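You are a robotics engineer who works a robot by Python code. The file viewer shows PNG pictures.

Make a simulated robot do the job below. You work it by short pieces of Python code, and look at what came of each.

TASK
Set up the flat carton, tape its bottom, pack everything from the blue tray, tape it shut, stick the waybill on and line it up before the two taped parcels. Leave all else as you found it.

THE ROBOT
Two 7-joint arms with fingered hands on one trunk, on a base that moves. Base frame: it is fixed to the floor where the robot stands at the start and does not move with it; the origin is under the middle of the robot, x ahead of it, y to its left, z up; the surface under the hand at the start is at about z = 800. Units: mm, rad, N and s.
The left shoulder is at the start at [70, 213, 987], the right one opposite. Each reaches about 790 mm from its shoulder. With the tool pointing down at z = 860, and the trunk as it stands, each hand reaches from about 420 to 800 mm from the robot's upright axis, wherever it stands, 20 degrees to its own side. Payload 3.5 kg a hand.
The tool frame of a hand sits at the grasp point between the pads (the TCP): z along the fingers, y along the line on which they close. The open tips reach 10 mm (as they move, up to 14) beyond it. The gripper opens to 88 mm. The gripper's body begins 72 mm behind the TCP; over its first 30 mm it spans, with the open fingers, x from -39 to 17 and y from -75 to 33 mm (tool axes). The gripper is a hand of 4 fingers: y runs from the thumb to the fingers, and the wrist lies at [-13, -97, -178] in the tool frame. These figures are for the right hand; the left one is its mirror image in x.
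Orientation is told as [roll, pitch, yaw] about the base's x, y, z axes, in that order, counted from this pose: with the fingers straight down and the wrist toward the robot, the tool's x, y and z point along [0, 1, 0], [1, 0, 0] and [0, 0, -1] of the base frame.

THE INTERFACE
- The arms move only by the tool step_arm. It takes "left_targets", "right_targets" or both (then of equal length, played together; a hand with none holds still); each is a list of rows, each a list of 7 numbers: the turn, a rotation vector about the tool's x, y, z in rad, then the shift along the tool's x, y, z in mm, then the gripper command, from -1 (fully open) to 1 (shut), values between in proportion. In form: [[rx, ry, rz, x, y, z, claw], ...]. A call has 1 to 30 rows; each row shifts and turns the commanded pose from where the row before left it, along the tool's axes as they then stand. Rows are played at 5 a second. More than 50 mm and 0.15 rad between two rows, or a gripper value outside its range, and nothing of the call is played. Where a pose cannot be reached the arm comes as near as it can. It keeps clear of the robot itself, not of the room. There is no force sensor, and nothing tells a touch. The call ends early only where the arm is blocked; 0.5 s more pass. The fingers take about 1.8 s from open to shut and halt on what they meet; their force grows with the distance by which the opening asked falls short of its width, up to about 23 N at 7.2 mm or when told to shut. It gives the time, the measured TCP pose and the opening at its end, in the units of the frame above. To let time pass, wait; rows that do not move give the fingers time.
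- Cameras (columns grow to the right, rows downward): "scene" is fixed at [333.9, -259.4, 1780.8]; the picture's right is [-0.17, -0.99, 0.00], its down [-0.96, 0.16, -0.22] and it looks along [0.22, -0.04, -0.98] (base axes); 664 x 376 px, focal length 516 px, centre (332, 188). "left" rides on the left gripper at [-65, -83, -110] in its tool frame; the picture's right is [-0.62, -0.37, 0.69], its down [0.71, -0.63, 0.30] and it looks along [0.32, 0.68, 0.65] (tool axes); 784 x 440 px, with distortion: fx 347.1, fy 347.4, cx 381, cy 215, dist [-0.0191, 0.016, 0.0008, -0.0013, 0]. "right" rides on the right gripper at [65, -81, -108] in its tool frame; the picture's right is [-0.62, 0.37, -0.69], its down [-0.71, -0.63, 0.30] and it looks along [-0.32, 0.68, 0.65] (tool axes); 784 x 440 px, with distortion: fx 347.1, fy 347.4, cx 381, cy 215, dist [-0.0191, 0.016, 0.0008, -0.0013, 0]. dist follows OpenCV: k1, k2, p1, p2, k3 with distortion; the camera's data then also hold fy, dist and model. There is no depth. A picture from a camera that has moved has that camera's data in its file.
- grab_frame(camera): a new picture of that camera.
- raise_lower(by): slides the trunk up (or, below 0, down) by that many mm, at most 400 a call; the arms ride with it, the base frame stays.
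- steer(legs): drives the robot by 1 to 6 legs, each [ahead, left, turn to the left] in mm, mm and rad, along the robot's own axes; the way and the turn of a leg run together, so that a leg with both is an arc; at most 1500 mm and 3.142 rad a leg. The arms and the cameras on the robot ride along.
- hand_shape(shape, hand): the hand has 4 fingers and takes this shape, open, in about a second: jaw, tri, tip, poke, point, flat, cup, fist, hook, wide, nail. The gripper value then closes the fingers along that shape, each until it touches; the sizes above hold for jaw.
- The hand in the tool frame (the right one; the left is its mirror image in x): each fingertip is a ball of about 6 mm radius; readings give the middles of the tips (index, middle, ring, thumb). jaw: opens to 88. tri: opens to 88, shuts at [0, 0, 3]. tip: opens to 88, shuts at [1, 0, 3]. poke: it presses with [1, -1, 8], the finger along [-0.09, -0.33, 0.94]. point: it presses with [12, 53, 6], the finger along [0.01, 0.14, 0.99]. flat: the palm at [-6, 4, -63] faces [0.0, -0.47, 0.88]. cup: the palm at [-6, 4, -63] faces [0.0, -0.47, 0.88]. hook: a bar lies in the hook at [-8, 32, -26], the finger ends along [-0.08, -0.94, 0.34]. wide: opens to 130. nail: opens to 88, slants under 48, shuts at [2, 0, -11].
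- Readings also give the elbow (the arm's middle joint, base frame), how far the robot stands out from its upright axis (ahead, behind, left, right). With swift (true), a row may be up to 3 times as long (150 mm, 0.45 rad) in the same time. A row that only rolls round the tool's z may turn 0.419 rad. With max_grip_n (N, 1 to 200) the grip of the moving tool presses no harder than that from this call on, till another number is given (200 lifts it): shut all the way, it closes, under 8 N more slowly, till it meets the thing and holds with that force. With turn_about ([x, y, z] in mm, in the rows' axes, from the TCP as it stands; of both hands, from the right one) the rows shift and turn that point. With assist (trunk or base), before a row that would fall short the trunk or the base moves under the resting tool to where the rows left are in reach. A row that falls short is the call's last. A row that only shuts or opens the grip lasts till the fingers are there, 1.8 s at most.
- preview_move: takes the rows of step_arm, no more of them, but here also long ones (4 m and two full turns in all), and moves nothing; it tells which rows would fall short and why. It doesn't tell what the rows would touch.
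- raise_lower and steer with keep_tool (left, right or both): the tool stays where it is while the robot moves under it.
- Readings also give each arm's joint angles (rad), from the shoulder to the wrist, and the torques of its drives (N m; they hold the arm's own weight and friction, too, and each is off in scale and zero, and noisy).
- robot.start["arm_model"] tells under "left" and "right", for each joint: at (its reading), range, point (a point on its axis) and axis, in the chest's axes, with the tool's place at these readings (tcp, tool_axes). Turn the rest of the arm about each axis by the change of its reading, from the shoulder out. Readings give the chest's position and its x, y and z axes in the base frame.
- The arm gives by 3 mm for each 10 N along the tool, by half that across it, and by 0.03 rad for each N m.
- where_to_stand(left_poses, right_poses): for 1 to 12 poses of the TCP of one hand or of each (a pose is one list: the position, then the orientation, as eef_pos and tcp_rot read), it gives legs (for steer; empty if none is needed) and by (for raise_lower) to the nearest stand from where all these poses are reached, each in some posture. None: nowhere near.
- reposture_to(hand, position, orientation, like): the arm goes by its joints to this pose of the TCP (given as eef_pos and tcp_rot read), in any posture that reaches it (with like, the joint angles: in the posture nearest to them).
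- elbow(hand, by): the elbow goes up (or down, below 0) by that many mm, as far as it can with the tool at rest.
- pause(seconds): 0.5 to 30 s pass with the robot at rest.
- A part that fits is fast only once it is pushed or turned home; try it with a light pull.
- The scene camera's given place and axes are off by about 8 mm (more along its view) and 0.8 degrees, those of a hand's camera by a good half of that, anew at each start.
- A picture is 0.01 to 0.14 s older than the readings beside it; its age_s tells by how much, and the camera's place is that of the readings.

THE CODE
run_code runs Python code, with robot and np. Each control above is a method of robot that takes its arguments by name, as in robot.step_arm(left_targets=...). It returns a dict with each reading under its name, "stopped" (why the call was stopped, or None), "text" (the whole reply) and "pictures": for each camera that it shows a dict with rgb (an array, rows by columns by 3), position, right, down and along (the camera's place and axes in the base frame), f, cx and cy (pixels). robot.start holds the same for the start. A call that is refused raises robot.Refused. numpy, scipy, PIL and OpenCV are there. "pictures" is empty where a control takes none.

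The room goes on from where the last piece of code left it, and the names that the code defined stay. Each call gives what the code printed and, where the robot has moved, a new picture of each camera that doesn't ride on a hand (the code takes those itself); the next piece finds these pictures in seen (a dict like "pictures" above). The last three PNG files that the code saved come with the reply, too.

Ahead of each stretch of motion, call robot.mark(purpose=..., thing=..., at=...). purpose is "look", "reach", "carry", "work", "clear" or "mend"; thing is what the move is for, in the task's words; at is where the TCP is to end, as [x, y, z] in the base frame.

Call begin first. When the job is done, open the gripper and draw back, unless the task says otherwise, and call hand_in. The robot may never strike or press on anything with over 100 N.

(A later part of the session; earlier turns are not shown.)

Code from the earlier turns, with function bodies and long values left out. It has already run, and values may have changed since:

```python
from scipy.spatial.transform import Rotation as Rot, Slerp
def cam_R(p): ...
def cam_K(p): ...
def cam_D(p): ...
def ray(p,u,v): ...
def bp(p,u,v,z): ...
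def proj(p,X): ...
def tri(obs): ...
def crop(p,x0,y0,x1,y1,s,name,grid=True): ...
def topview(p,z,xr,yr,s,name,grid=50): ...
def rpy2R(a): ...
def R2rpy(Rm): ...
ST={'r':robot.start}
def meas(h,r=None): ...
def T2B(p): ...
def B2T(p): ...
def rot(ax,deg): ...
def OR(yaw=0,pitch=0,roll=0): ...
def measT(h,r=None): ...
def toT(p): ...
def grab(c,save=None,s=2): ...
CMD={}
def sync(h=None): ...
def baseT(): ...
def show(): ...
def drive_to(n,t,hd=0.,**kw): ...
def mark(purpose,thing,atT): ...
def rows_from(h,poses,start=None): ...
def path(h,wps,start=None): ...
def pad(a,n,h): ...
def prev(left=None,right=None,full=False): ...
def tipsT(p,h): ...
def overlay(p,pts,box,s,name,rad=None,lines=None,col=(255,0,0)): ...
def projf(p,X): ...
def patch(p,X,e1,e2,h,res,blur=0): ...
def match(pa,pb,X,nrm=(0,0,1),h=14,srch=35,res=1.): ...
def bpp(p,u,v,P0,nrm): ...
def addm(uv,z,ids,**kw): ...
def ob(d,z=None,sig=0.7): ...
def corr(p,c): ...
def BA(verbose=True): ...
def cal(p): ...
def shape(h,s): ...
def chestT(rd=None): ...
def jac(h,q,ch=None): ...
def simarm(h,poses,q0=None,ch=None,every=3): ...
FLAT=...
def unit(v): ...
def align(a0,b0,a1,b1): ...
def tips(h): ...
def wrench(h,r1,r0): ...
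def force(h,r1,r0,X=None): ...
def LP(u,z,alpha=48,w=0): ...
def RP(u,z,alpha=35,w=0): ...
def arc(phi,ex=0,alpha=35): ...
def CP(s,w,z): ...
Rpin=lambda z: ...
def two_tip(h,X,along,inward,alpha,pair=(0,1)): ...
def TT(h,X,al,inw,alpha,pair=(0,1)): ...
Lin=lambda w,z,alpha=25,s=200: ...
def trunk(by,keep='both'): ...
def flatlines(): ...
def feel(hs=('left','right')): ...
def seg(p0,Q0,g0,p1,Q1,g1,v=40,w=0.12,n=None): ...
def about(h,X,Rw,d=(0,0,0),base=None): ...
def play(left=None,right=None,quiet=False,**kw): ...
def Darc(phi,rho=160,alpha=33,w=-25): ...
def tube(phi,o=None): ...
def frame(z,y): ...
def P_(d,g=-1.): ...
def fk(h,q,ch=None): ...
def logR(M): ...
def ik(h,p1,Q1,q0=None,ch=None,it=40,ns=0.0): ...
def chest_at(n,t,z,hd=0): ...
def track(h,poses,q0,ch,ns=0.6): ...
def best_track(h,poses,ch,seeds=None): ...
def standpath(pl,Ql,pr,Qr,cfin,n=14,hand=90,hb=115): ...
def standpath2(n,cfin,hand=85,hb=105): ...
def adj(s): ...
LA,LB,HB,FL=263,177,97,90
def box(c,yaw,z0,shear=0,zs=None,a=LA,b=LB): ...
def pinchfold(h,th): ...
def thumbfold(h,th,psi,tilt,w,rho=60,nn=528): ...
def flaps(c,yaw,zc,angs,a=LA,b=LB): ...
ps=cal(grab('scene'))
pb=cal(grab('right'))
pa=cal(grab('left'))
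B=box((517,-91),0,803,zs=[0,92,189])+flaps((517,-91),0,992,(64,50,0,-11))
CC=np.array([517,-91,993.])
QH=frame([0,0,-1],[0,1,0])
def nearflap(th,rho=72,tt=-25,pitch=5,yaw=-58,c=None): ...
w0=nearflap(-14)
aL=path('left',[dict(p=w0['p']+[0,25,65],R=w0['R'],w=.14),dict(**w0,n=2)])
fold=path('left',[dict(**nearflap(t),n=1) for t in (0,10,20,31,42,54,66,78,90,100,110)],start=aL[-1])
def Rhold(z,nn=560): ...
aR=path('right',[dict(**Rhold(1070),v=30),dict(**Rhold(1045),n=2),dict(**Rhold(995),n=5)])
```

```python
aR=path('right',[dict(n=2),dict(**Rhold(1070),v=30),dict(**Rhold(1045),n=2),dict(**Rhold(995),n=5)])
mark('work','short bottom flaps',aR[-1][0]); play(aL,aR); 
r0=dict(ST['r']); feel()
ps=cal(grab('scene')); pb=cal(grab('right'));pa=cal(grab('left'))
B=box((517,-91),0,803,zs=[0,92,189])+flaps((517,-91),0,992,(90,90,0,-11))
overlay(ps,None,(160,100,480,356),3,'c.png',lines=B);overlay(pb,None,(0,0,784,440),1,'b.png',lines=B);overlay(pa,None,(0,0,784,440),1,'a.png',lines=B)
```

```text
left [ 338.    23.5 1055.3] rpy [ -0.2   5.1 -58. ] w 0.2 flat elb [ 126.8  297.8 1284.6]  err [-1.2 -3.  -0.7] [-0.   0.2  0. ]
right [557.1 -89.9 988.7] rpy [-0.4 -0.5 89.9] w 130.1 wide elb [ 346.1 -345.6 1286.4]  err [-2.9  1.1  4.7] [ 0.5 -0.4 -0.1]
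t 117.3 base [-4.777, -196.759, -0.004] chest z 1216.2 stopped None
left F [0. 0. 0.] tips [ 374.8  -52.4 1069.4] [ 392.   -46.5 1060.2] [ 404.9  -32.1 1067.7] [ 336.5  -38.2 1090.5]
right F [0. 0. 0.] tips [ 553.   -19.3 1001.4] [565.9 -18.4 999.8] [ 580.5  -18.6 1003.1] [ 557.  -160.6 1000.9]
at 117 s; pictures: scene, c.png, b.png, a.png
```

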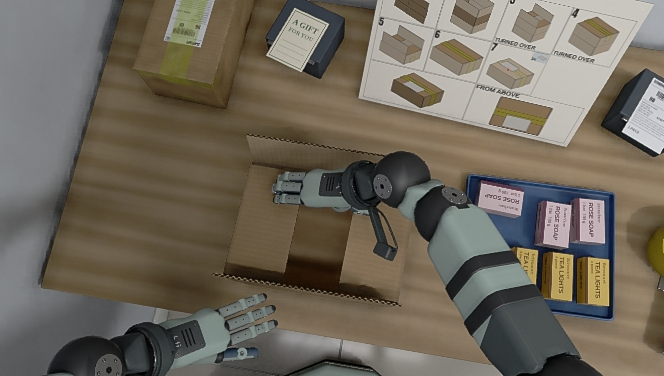

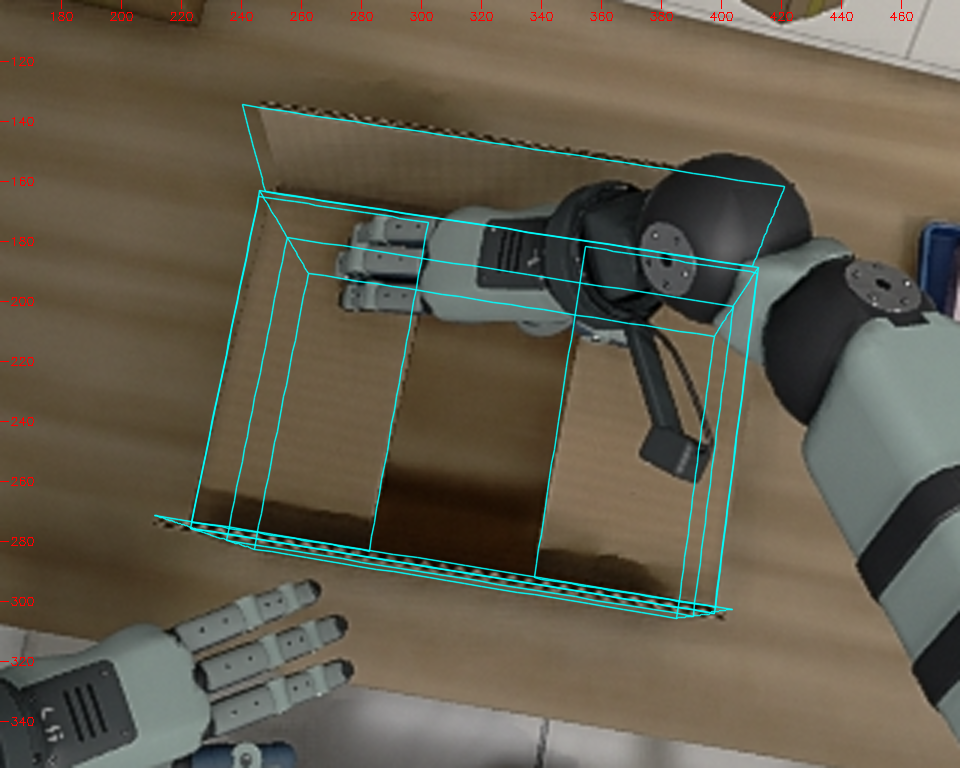

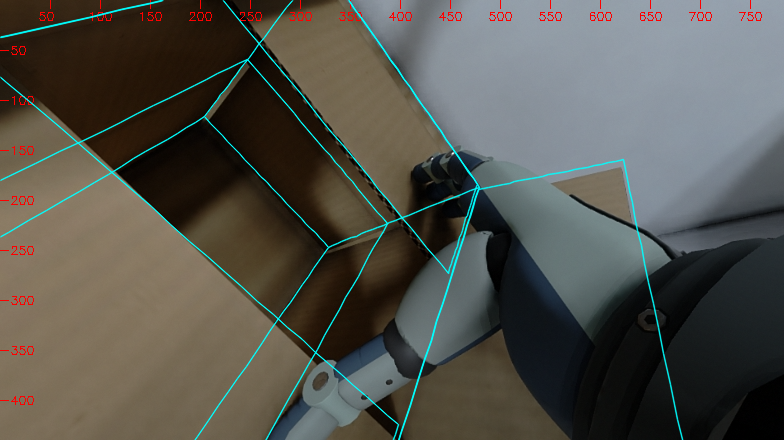

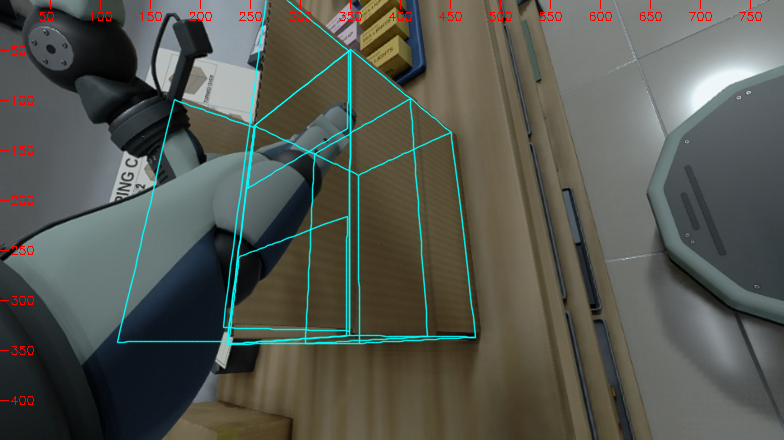

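```python
fold=path('left',[dict(**nearflap(t),n=1) for t in (-5,3,11,20,30,41,52,64,76,86,94)])
mark('work','long bottom flaps',fold[-1][0]); play(fold); feel()
ps=cal(grab('scene')); pb=cal(grab('right'));pa=cal(grab('left'))
B=box((517,-91),0,803,zs=[0,92,189])+flaps((517,-91),0,995,(None,None,90,-11))
overlay(ps,None,(160,100,480,356),3,'c.png',lines=B);overlay(pb,None,(0,0,784,440),1,'b.png',lines=B);overlay(pa,None,(0,0,784,440),1,'a.png',lines=B)
```

```text
left [433.7  27.1 993. ] rpy [  0.    4.9 -58.4] w 0.2 flat elb [ 202.4  266.6 1302.6]  err [-3.   0.6  2. ] [-0.1 -0.1 -0.4]
right [557.9 -89.4 986.8] rpy [-0.2 -0.1 89.8] w 130.2 wide elb [ 347.9 -341.7 1290.4]  err [-2.1  1.6  2.8] [ 0.1 -0.2 -0.2]
t 120.0 base [-4.777, -196.759, -0.004] chest z 1216.6 stopped None
left F [-5.5  8.1 11. ] tips [ 469.9  -49.1 1007.4] [487.3 -43.3 998.3] [ 499.8  -27.3 1004.4] [ 431.6  -34.5 1028.3]
right F [-1.5 -0.8  2.6] tips [553.9 -18.7 999.1] [567.4 -18.2 998.5] [ 581.4  -18.  1000.7] [ 557.8 -160.   999.5]
at 120 s; pictures: scene, c.png, b.png, a.png
```

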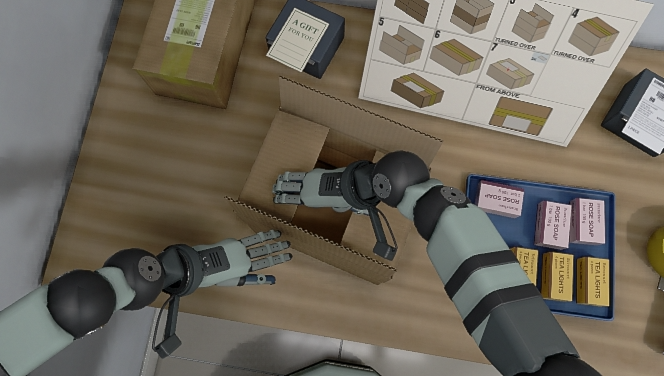

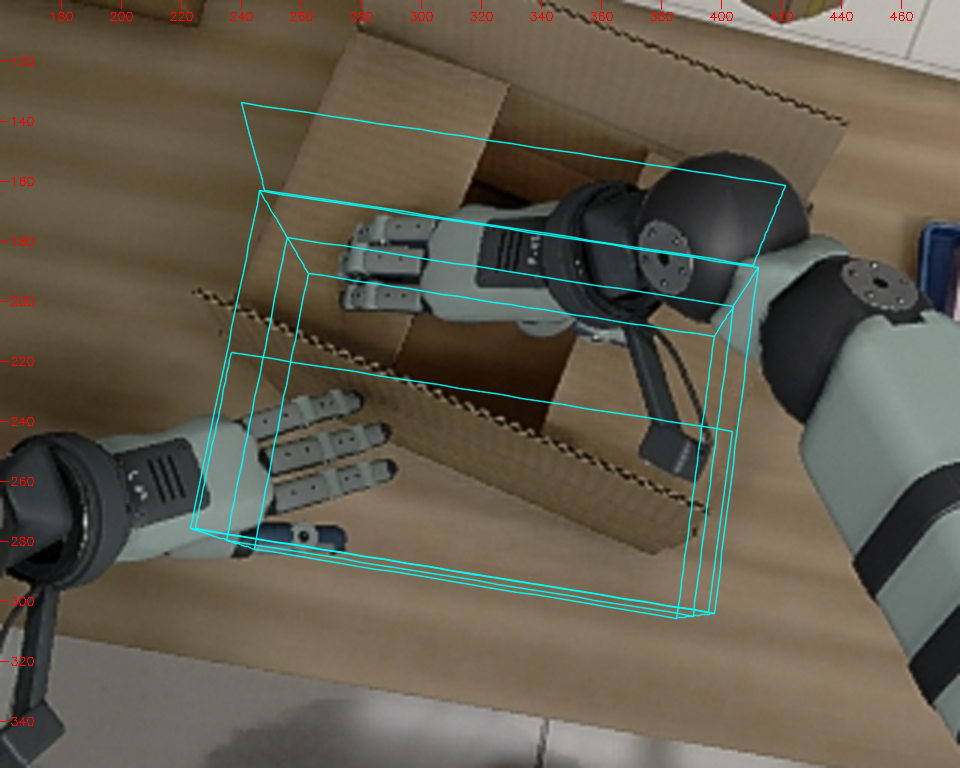

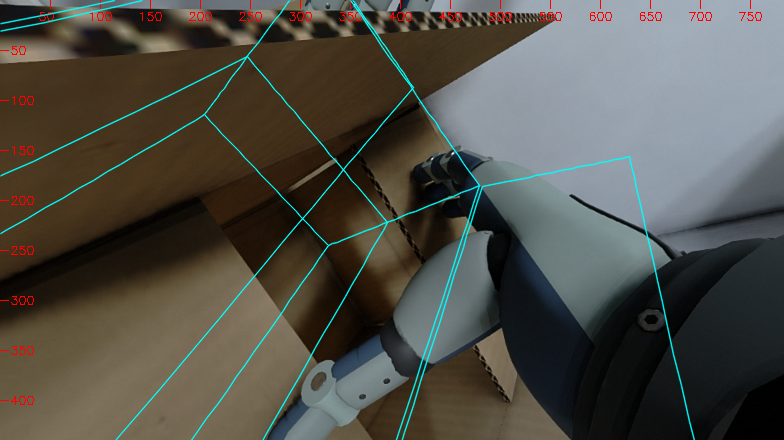

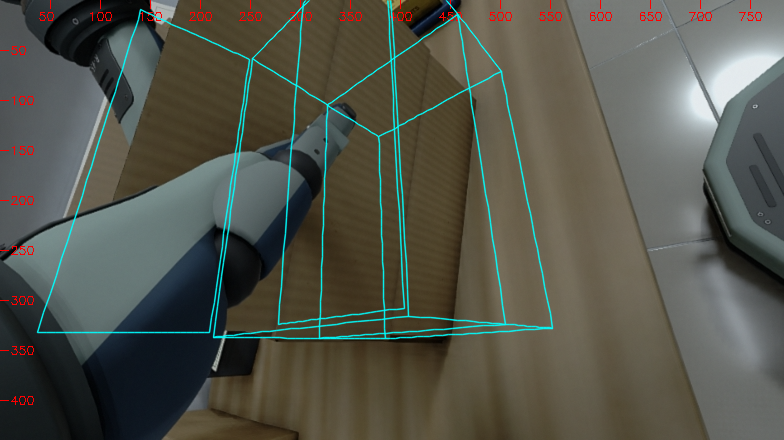

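```python
crop(ps,210,60,460,300,5,'c.png')
for nm,uv,z in [('near top L',(223.5,196.5),1086),('near top R',(395.5,270),1086),('far top L',(280,77),1085),('far top R',(441.5,140.5),1085),('A far crease',(279,109.5),994),('A far tip',(329,128),994),('D far tip',(375,150),994),('near foot R',(378,284),801)]:
    print(nm,bp(ps,*uv,z))
```

```text
near top L [ 529.8   41.2 1086. ]
near top R [ 468.2 -203.1 1086. ]
far top L [ 716.    -2.8 1085. ]
far top R [ 656.6 -243.6 1085. ]
A far crease [701.5   5.4 994. ]
A far tip [683.  -79.1 994. ]
D far tip [ 658.1 -156.6  994. ]
near foot R [ 465.  -204.5  801. ]
at 120 s; pictures: c.png
```

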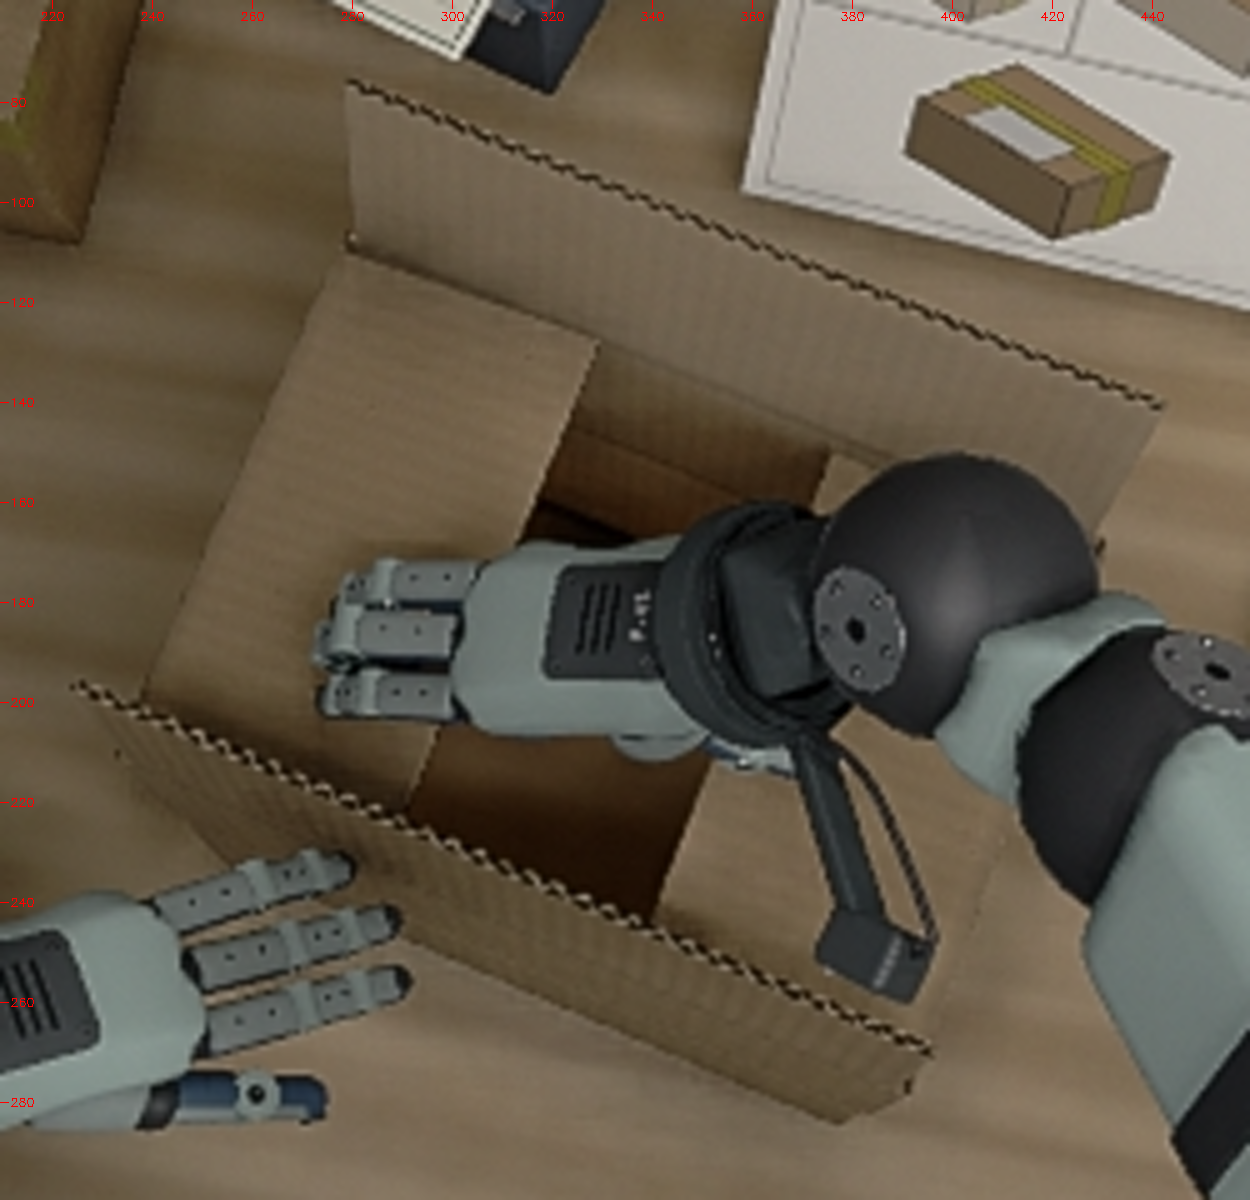

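```python
CC=np.array([582,-103,993.]); YAW=-14.2
def CF(a,b,h): return CC+rot('z',YAW)@np.array([b,a,h],float)
def CO(yaw=0,pitch=0,roll=0): return rot('z',YAW)@OR(yaw,pitch,roll)
def cbox(angs): return box(CC,YAW,803,zs=[0,92,189])+flaps(CC,YAW,995,angs)
LA=260
mark('mend','short bottom flaps',CF(0,45,-9))
aR=path('right',[dict(d=[8,0,25],n=2),dict(p=CF(0,0,50),R=CO(90),n=2),dict(p=CF(0,45,50),n=2),dict(p=CF(0,45,20),n=2),dict(p=CF(0,45,-10),n=3)])
aL=path('left',[dict(p=CMD['left'][0]+[-25,25,40],n=2),dict(p=CF(98,-175,130),R=CO(-15),w=.14)])
r=prev(aL,aR); play(aL,aR); shape('left','jaw')
ps=cal(grab('scene')); pb=cal(grab('right'));pa=cal(grab('left'))
B=cbox((90,90,0,-11))
overlay(ps,None,(160,50,480,326),3,'c.png',lines=B);overlay(pb,None,(0,0,784,440),1,'b.png',lines=B);overlay(pa,None,(0,0,784,440),1,'a.png',lines=B)
```

```text
every row is in reach
left fingertips at the last pose, as now bent (base frame): [[469.0, -178.0, 1147.0], [486.0, -169.0, 1138.0], [495.0, -151.0, 1143.0], [428.0, -168.0, 1164.0]]
right fingertips at the last pose, as now bent (base frame): [[587.0, -248.0, 998.0], [598.0, -256.0, 996.0], [610.0, -264.0, 999.0], [513.0, -370.0, 998.0]]
left [ 437.5   33.  1123.7] rpy [ -0.2  -0.2 -29.4] w 0.2 flat elb [ 158.8  271.5 1335.3]  err [ 1.2 -2.   0.7] [-0.3 -0.1 -0.2]
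right [ 622.2 -112.8  985.5] rpy [-0.3 -0.2 75.9] w 129.7 wide elb [ 354.7 -339.8 1249.3]  err [-3.4  1.2  2.5] [ 0.1 -0.3  0. ]
t 122.7 base [-4.777, -196.759, -0.004] chest z 1215.3 stopped None
left jaw [[-4.4, 50.7, 1.7], [9.0, 50.5, 3.2], [23.3, 56.3, -0.7], [-8.8, -43.9, 2.9]] 81.9
at 124 s; pictures: scene, c.png, b.png, a.png
```

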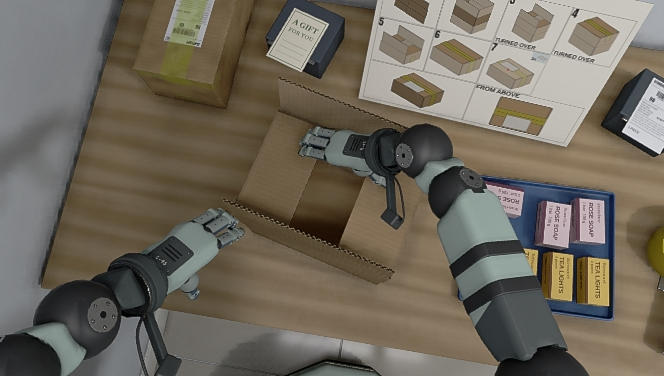

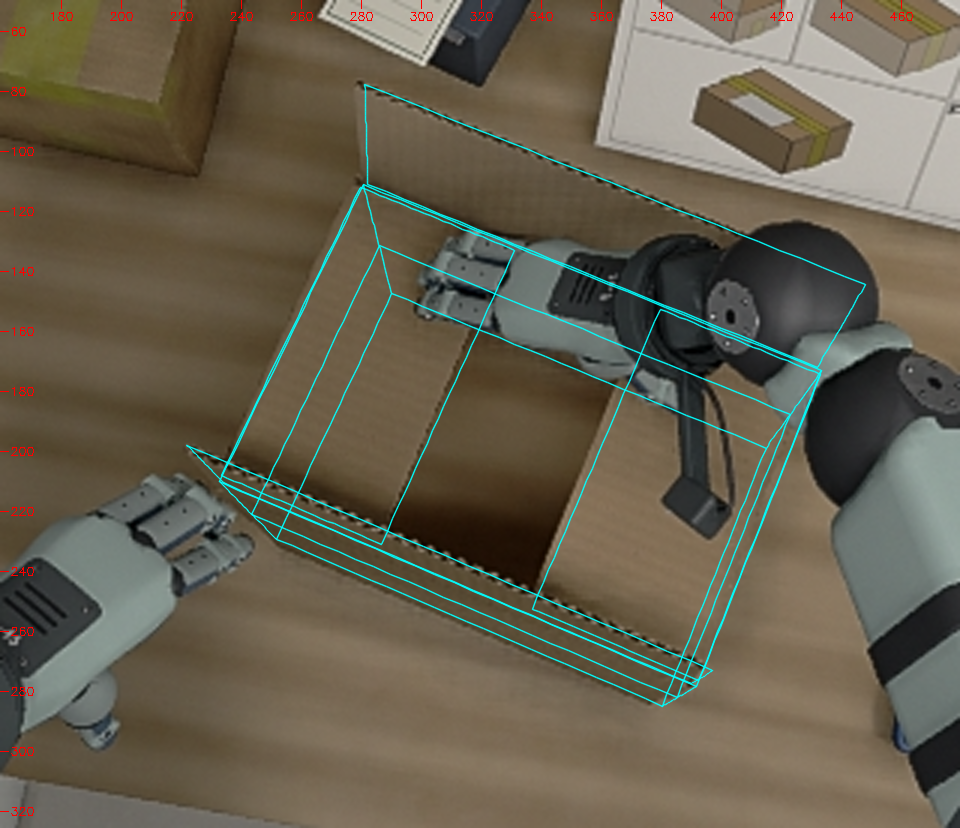

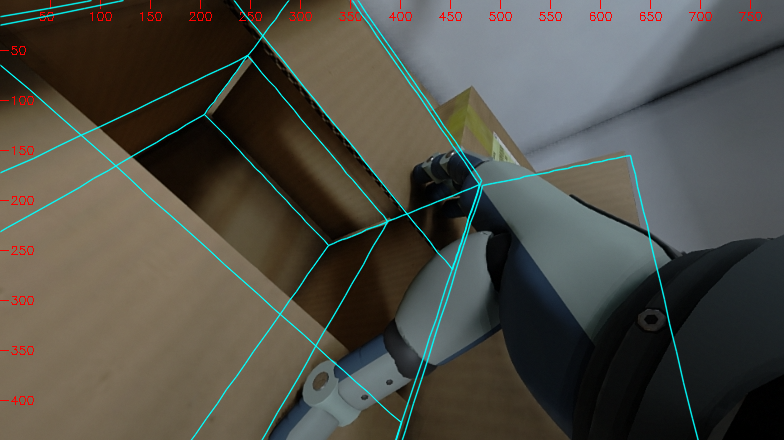

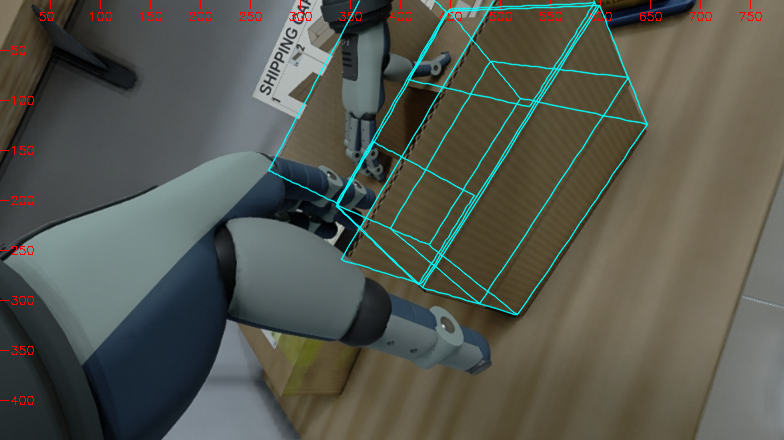

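```python
aL=path('left',[dict(p=CF(96,-100,118),R=CO(0),g=-0.2,n=3),dict(p=CF(96,-88,100),n=1),dict(p=CF(96,-87.5,64),n=2),dict(g=1.,n=1)])
mark('work','long bottom flaps',CF(96,-50,52)); play(aL,max_grip_n=18); print(tips('left')); r0=dict(ST['r'])
b0=CMD['left']; ea=rot('z',YAW)@[0,1,0]
def Rab(deg): return Rot.from_rotvec(ea*np.radians(deg)).as_matrix()
aL=path('left',[dict(**about('left',CF(96,-88,2),Rab(t),base=b0),n=1) for t in (4,9,15,22,29,36)])
r=prev(aL)
if 'every row is in reach' in r: play(aL); feel()
ps=cal(grab('scene')); pb=cal(grab('right'))
B=cbox((90,90,36,-11))
overlay(ps,None,(160,50,480,326),3,'c.png',lines=B);overlay(pb,None,(0,0,784,440),1,'b.png',lines=B)
```

```text
left [ 519.2   11.8 1056.1] rpy [  0.1   0.2 -14.3] w 0.0 jaw elb [ 241.   216.3 1349.9]  err [-1.5  0.3 -0.9] [ 0.1  0.2 -0.1]
right [ 621.9 -112.7  985.1] rpy [-0.2  0.1 76. ] w 129.7 wide elb [ 354.7 -339.8 1249.3]  err [-3.8  1.3  2.1] [-0.1 -0.2  0.2]
t 127.7 base [-4.777, -196.759, -0.004] chest z 1215.3 stopped None
[[ 520.3    6.9 1053. ]
 [ 524.1   20.6 1053.2]
 [ 528.5   34.7 1054.6]
 [ 511.2   14.  1052.8]]
every row is in reach
left fingertips at the last pose, as now bent (base frame): [[522.0, -184.0, 1042.0], [529.0, -172.0, 1042.0], [539.0, -160.0, 1044.0], [517.0, -175.0, 1049.0]]
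left [ 554.6    1.8 1048.7] rpy [ -0.2  35.6 -14.3] w 0.0 jaw elb [ 333.8   56.4 1344.7]  err [-1.3 -0.8  3.8] [-0.2 -0.4 -0. ]
right [ 622.8 -113.1  984.6] rpy [-0.2 -0.2 75.9] w 129.6 wide elb [ 354.3 -341.4 1248.9]  err [-2.8  0.9  1.6] [ 0.2 -0.3  0.1]
t 129.4 base [-4.809, -196.664, -0.004] chest z 1215.4 stopped None
left F [-1.2  4.6  4.7] tips [ 552.4   -1.7 1046.2] [ 556.7   10.6 1045.1] [ 560.6   23.7 1048. ] [ 545.6    5.1 1051.8]
right F [-2.6 -0.3  2.4] tips [635.9 -43.6 997.1] [648.6 -47.9 995.7] [662.8 -49.5 998.7] [ 604.5 -180.9  997.9]
at 129 s; pictures: scene, c.png, b.png
```

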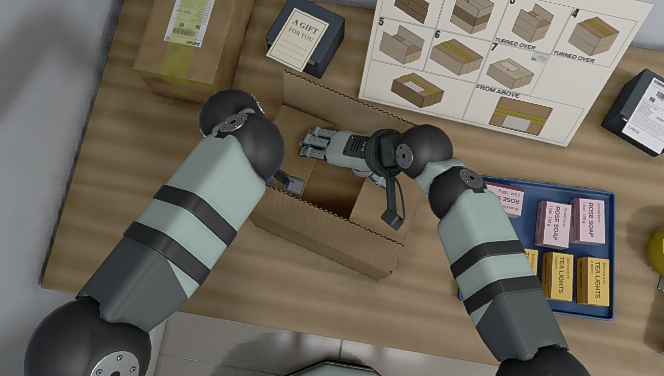

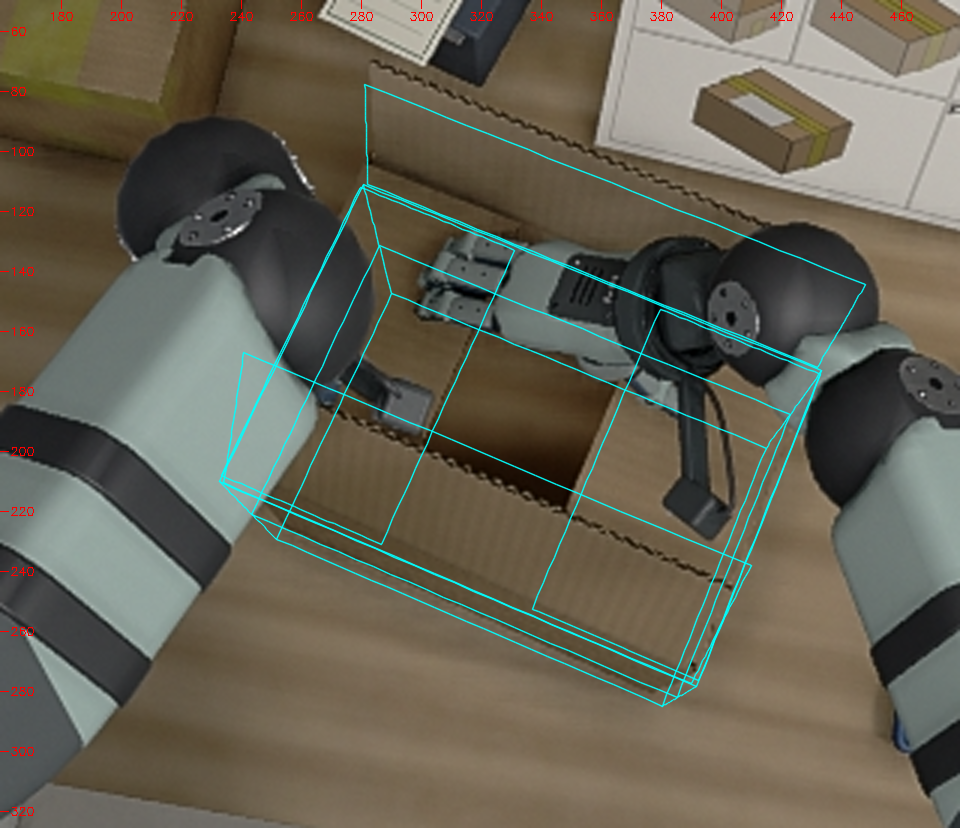

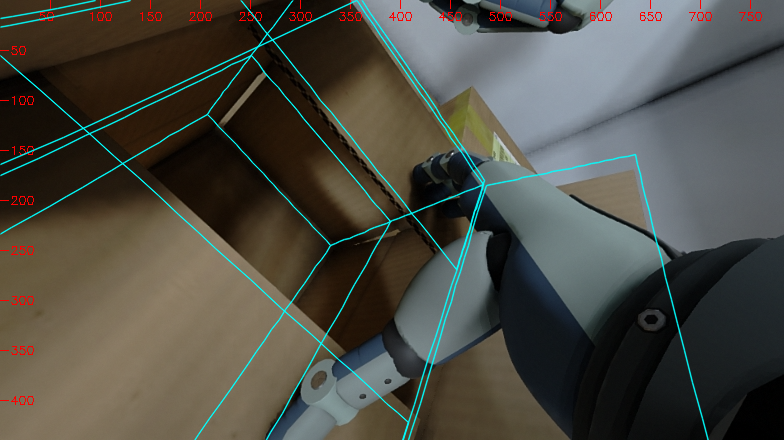

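```python
CC=CF(0,11,0)
play(path('left',[dict(p=CF(96,-88+45,40),n=4)])); feel()
ps=cal(grab('scene')); pb=cal(grab('right'))
B=cbox((90,90,45,-11))
overlay(ps,None,(160,50,480,326),3,'c.png',lines=B);overlay(pb,None,(0,0,784,440),1,'b.png',lines=B)
```

```text
left [ 574.    -4.  1038.1] rpy [ -0.1  35.9 -14.2] w 0.0 jaw elb [ 342.8   29.2 1324.4]  err [-0.5 -1.9  5.1] [-0.1 -0.1  0. ]
right [ 622.2 -113.   984.8] rpy [-0.2 -0.3 75.9] w 129.8 wide elb [ 353.5 -342.1 1249.1]  err [-3.5  1.   1.8] [ 0.2 -0.3  0.1]
t 130.8 base [-4.777, -196.759, -0.004] chest z 1216.7 stopped None
left F [-1.7  3.6  3.2] tips [ 571.8  -11.4 1035.3] [ 576.1    4.8 1034.5] [ 580.9   18.3 1035.8] [ 565.    -0.7 1041.3]
right F [-2.3 -0.5  2.7] tips [635.3 -43.5 997.3] [648.1 -46.2 996.6] [662.1 -49.4 999. ] [ 604.6 -181.8  997.8]
at 131 s; pictures: scene, c.png, b.png
```

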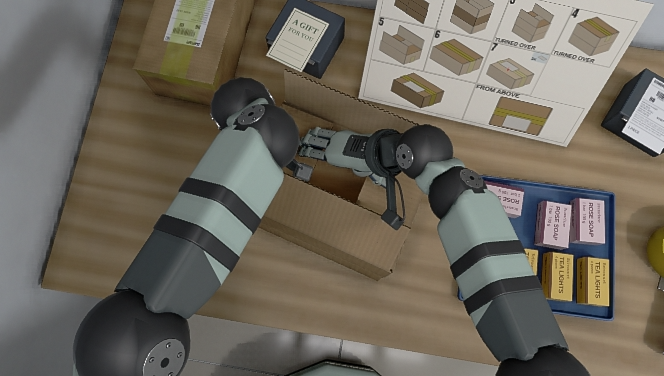

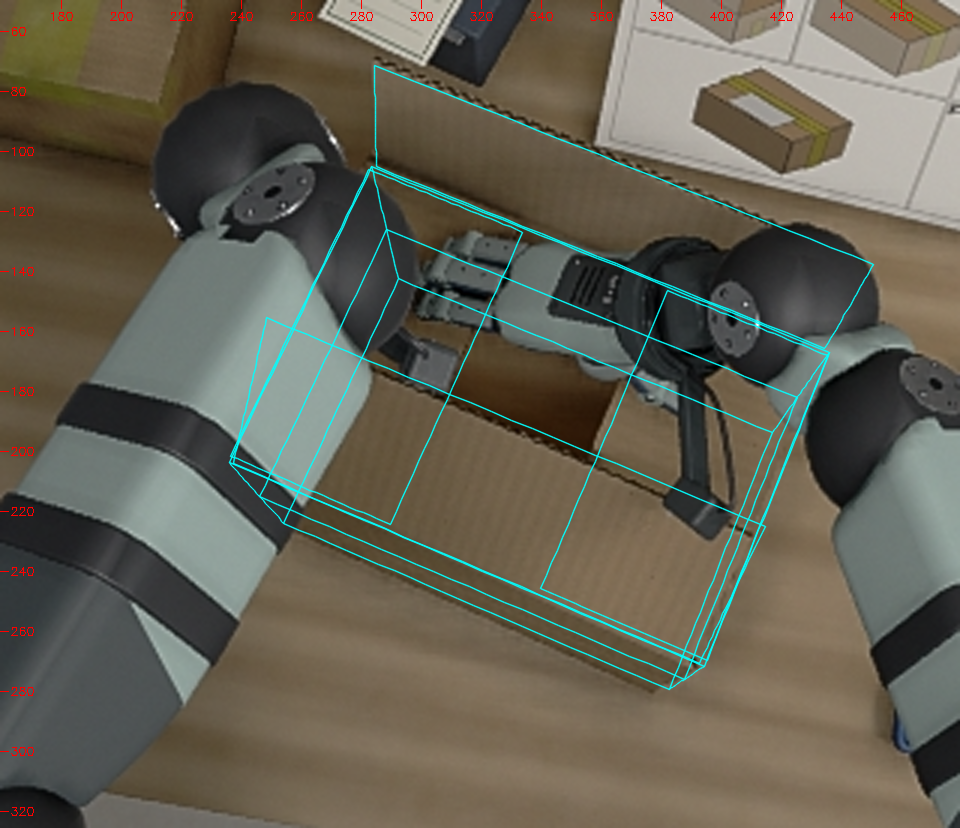

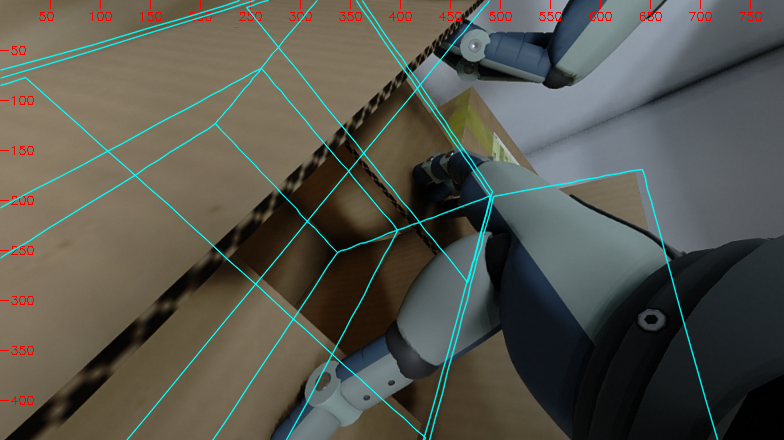

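```python
CC=CF(1,-1,0)
mark('reach','long bottom flaps',CF(-90,100,65))
aR=path('right',[dict(p=CF(-15,38,25),n=2),dict(p=CF(-40,42,125),n=3),dict(p=CF(-90,100,128),R=CO(25,5),w=.14)])
r=prev(right=aR); play(right=aR); shape('right','jaw')
aR=path('right',[dict(p=CF(-90,107,105),R=CO(0,10),g=-0.2,n=3)])
r=prev(right=aR+path('right',[dict(p=CF(-90,100,65))],start=aR[-1])); play(right=aR)
ps=cal(grab('scene')); pb=cal(grab('right'))
B=cbox((90,90,43,-11))
overlay(ps,None,(160,50,480,326),3,'c.png',lines=B);overlay(pb,tips('right'),(0,0,784,440),1,'b.png',lines=B,rad=6)
```

```text
every row is in reach
right fingertips at the last pose, as now bent (base frame): [[629.0, -426.0, 1130.0], [627.0, -440.0, 1128.0], [625.0, -454.0, 1131.0], [488.0, -410.0, 1142.0]]
left [ 574.2   -5.6 1036.9] rpy [ -0.1  35.8 -14.5] w 0.0 jaw elb [ 344.3   29.4 1322.5]  err [-0.3 -3.5  3.9] [-0.2 -0.2 -0.2]
right [ 662.7 -216.2 1122.3] rpy [ 0.2  4.9 10.9] w 129.5 wide elb [ 314.3 -344.3 1369.1]  err [-4.1  0.   1.3] [ 0.2 -0.1  0.1]
t 134.2 base [-4.777, -196.759, -0.004] chest z 1216.4 stopped None
right jaw [[5.7, 51.3, 1.7], [-8.6, 53.3, 2.2], [-21.2, 52.5, -1.1], [1.3, -50.4, 1.3]] 85.9
every row is in reach
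right fingertips at the last pose, as now bent (base frame): [[602.0, -444.0, 1049.0], [595.0, -456.0, 1049.0], [588.0, -468.0, 1052.0], [516.0, -392.0, 1068.0]]
left [ 574.6   -5.3 1036.5] rpy [ -0.2  35.9 -14.4] w 0.0 jaw elb [ 344.3   29.4 1322.5]  err [ 0.  -3.2  3.5] [-0.2 -0.1 -0.1]
right [ 671.6 -217.5 1099.3] rpy [  0.2   9.8 -14.3] w 53.2 jaw elb [ 329.9 -296.5 1304.1]  err [-2.   0.5  1.3] [ 0.2 -0.3 -0.1]
t 137.2 base [-4.777, -196.759, -0.004] chest z 1216.4 stopped None
at 137 s; pictures: scene, c.png, b.png
```

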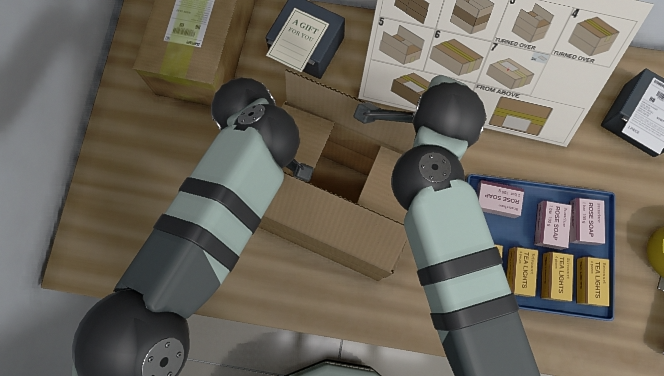

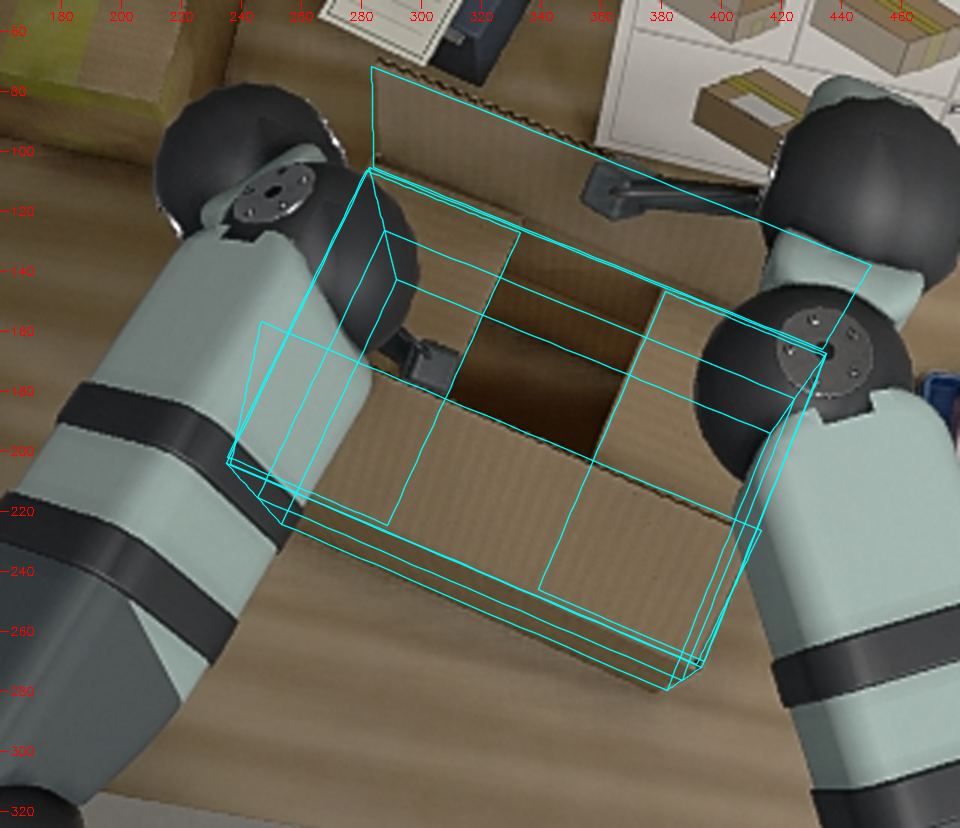

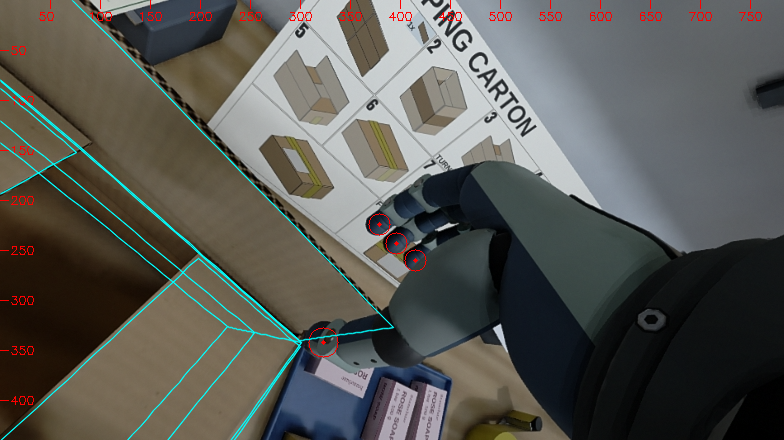

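```python
mark('work','long bottom flaps',CF(-90,20,10))
play(right=path('right',[dict(p=CF(-90,101.5,63),n=2),dict(g=1.,n=1)]),max_grip_n=18,quiet=True); print(tips('right'))
def nearThumb(th,psi,w,rho=60,a=96,bias=4):
    t=np.radians(th); X=CF(a,-88+rho*np.sin(t)-8*np.cos(t),2+rho*np.cos(t)+8*np.sin(t)-bias); Q=CO(0,psi)
    return dict(p=X-Q@np.array([0,-(w/2+5),3]),R=Q,g=1-2*w/88)
def farFinger(th,psi,w,rho=62,a=-90,bias=4):
    t=np.radians(th); X=CF(a,89-rho*np.sin(t)+8*np.cos(t),2+rho*np.cos(t)+8*np.sin(t)-bias); Q=CO(0,-psi)
    return dict(p=X-Q@np.array([0,(w/2+5),3]),R=Q,g=1-2*w/88)
sched=[(45,30,8),(48,23,16),(53,16,24),(60,9,32),(68,2,38),(77,-5,38),(86,-12,38),(93,-18,38),(93,-24,20,57),(93,-28,2,55)]
aL=path('left',[dict(**nearThumb(*s),n=1) for s in sched]); print(aL[0][0]-CMD['left'][0])
r=prev(aL)
if 'every row is in reach' in r: play(aL); feel()
ps=cal(grab('scene')); pb=cal(grab('right'));pa=cal(grab('left'))
B=cbox((None,None,90,-11))
overlay(ps,None,(160,50,480,326),3,'c.png',lines=B);overlay(pa,tips('left'),(0,0,784,440),1,'a.png',lines=B,rad=6)
```

```text
[[ 670.9 -214.9 1052.9]
 [ 668.2 -227.9 1052.9]
 [ 664.  -240.5 1055.8]
 [ 659.  -215.8 1055.6]]
[0.3 1.  4.2]
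every row is in reach
left fingertips at the last pose, as now bent (base frame): [[550.0, -203.0, 1001.0], [559.0, -191.0, 1001.0], [565.0, -178.0, 1005.0], [546.0, -194.0, 996.0]]
left [ 587.3   -4.9 1006.9] rpy [ -0.1 -28.1 -14. ] w 21.4 jaw elb [ 255.2  239.2 1267.4]  err [-0.3 -0.5  5.3] [-0.1 -0.1  0.1]
right [ 663.3 -216.4 1056.9] rpy [  0.2   9.8 -13.9] w 2.0 jaw elb [ 329.4 -304.7 1304.7]  err [-5.   0.3  0.9] [ 0.2 -0.3  0.2]
t 143.3 base [-4.777, -196.759, -0.004] chest z 1215.0 stopped None
left F [-9.2  1.4 -0.7] tips [ 599.3  -13.2 1009.6] [ 611.9   -2.  1016. ] [ 617.2   11.5 1019.7] [ 581.7   -2.1 1002.2]
right F [ 1.7 -1.7  3.9] tips [ 670.9 -214.4 1053. ] [ 667.2 -226.6 1052.2] [ 662.7 -240.  1056.2] [ 659.  -215.4 1055.7]
at 144 s; pictures: scene, c.png, a.png
```

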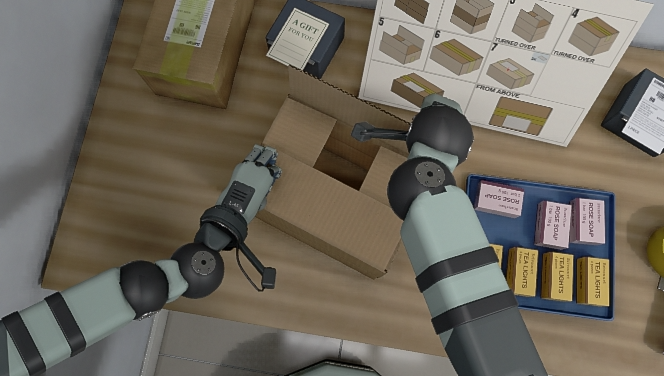

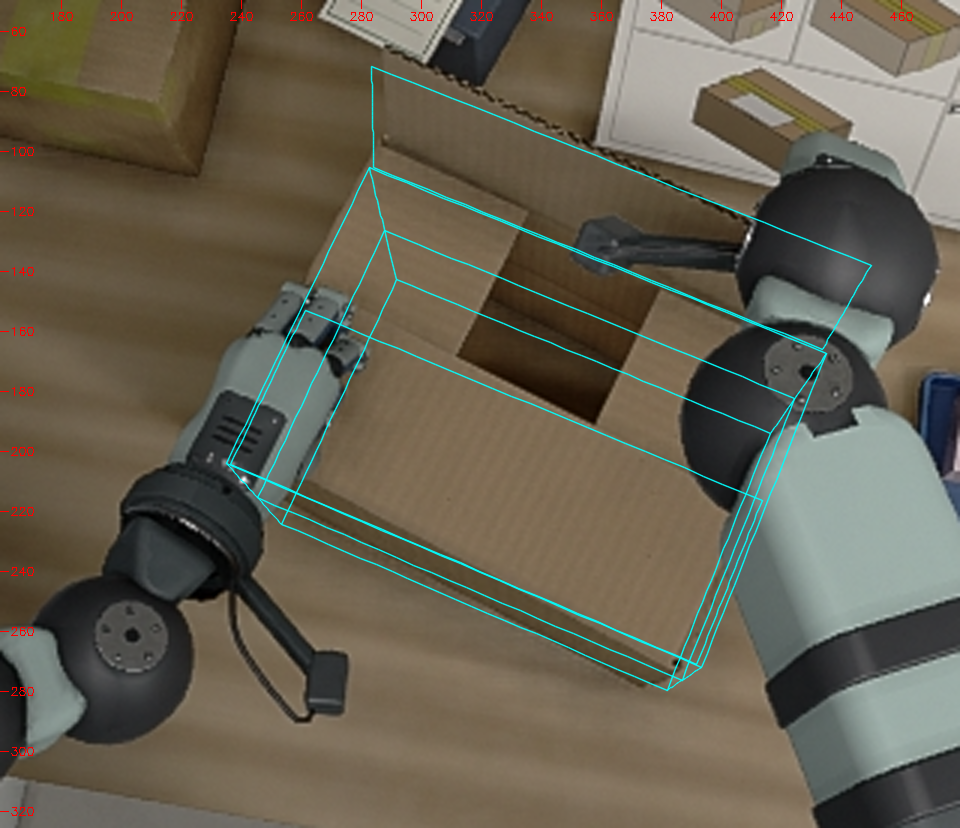

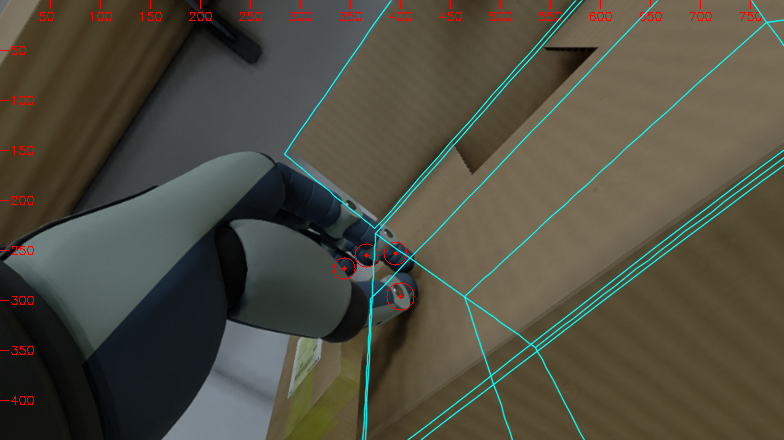

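```python
for nm,uv,z in [('far top L',(288,65),1085),('A far crease',(287,97),994),('A far tip',(335.5,120),994),('D far tip',(379,145),994),('near foot R',(375,278),801),('near crease R',(385,270),996)]: print(nm,bp(ps,*uv,z))
YAW=-17.3; CC=np.array([595.5,-107,993.]); ea=rot('z',YAW)@[0,1,0]
def inC(X): v=rot('z',-YAW)@(np.array(X)-CC); return np.array([v[1],v[0],v[2]])
print(inC(CMD['right'][0]),inC(tips('right')[3]),inC(tips('left')[3]))
def farPinch(th,psi,bias,rho=62,a=-84):
    t=np.radians(th); return dict(p=CF(a,89-rho*np.sin(t),2+rho*np.cos(t)-bias),R=CO(0,-psi),g=1.)
aR=path('right',[dict(**farPinch(*s),n=1) for s in [(-7,-6,0),(0,0,0),(8,7,1),(16,14,2),(24,20,3),(31,24,4),(38,26,5)]])
r=prev(right=aR)
if 'every row is in reach' in r: play(right=aR); feel()
ps=cal(grab('scene')); pb=cal(grab('right'))
B=cbox((None,None,90,38))
overlay(ps,None,(160,50,480,326),3,'c.png',lines=B);overlay(pb,tips('right'),(0,0,784,440),1,'b.png',lines=B,rad=6)
```

```text
far top L [ 736.4  -10.9 1085. ]
A far crease [724.8  -3.5 994. ]
A far tip [698.  -87.2 994. ]
D far tip [ 667.3 -161.7  994. ]
near foot R [ 475.  -197.5  801. ]
near crease R [ 474.4 -197.2  996. ]
[-83.  102.1  63. ] [-84.6  92.9  62.7] [ 96.  -44.3   9.2]
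every row is in reach
right fingertips at the last pose, as now bent (base frame): [[526.0, -392.0, 1041.0], [517.0, -403.0, 1041.0], [507.0, -413.0, 1043.0], [514.0, -390.0, 1037.0]]
left [ 586.2   -4.3 1008. ] rpy [ -0.1 -28.2 -14. ] w 2.6 jaw elb [ 255.2  239.2 1267.4]  err [-1.4  0.   6.4] [-0.1 -0.2  0.1]
right [ 617.  -205.4 1051.3] rpy [  0.2 -27.  -17.4] w 2.4 jaw elb [ 307.9 -297.2 1342.9]  err [-2.1 -3.1 12.4] [-0.1 -1.1 -0. ]
t 146.7 base [-4.809, -196.664, -0.004] chest z 1215.4 stopped None
left F [-6.9 -1.2 -1.9] tips [ 592.2  -11.1 1009.2] [ 596.     2.8 1008.2] [ 597.    16.4 1011. ] [ 580.2   -3.  1001.3]
right F [  1.3   0.3 -20.5] tips [ 625.8 -203.3 1052. ] [ 621.3 -216.2 1051.2] [ 616.6 -230.2 1053.5] [ 614.5 -204.9 1049. ]
at 147 s; pictures: scene, c.png, b.png
```

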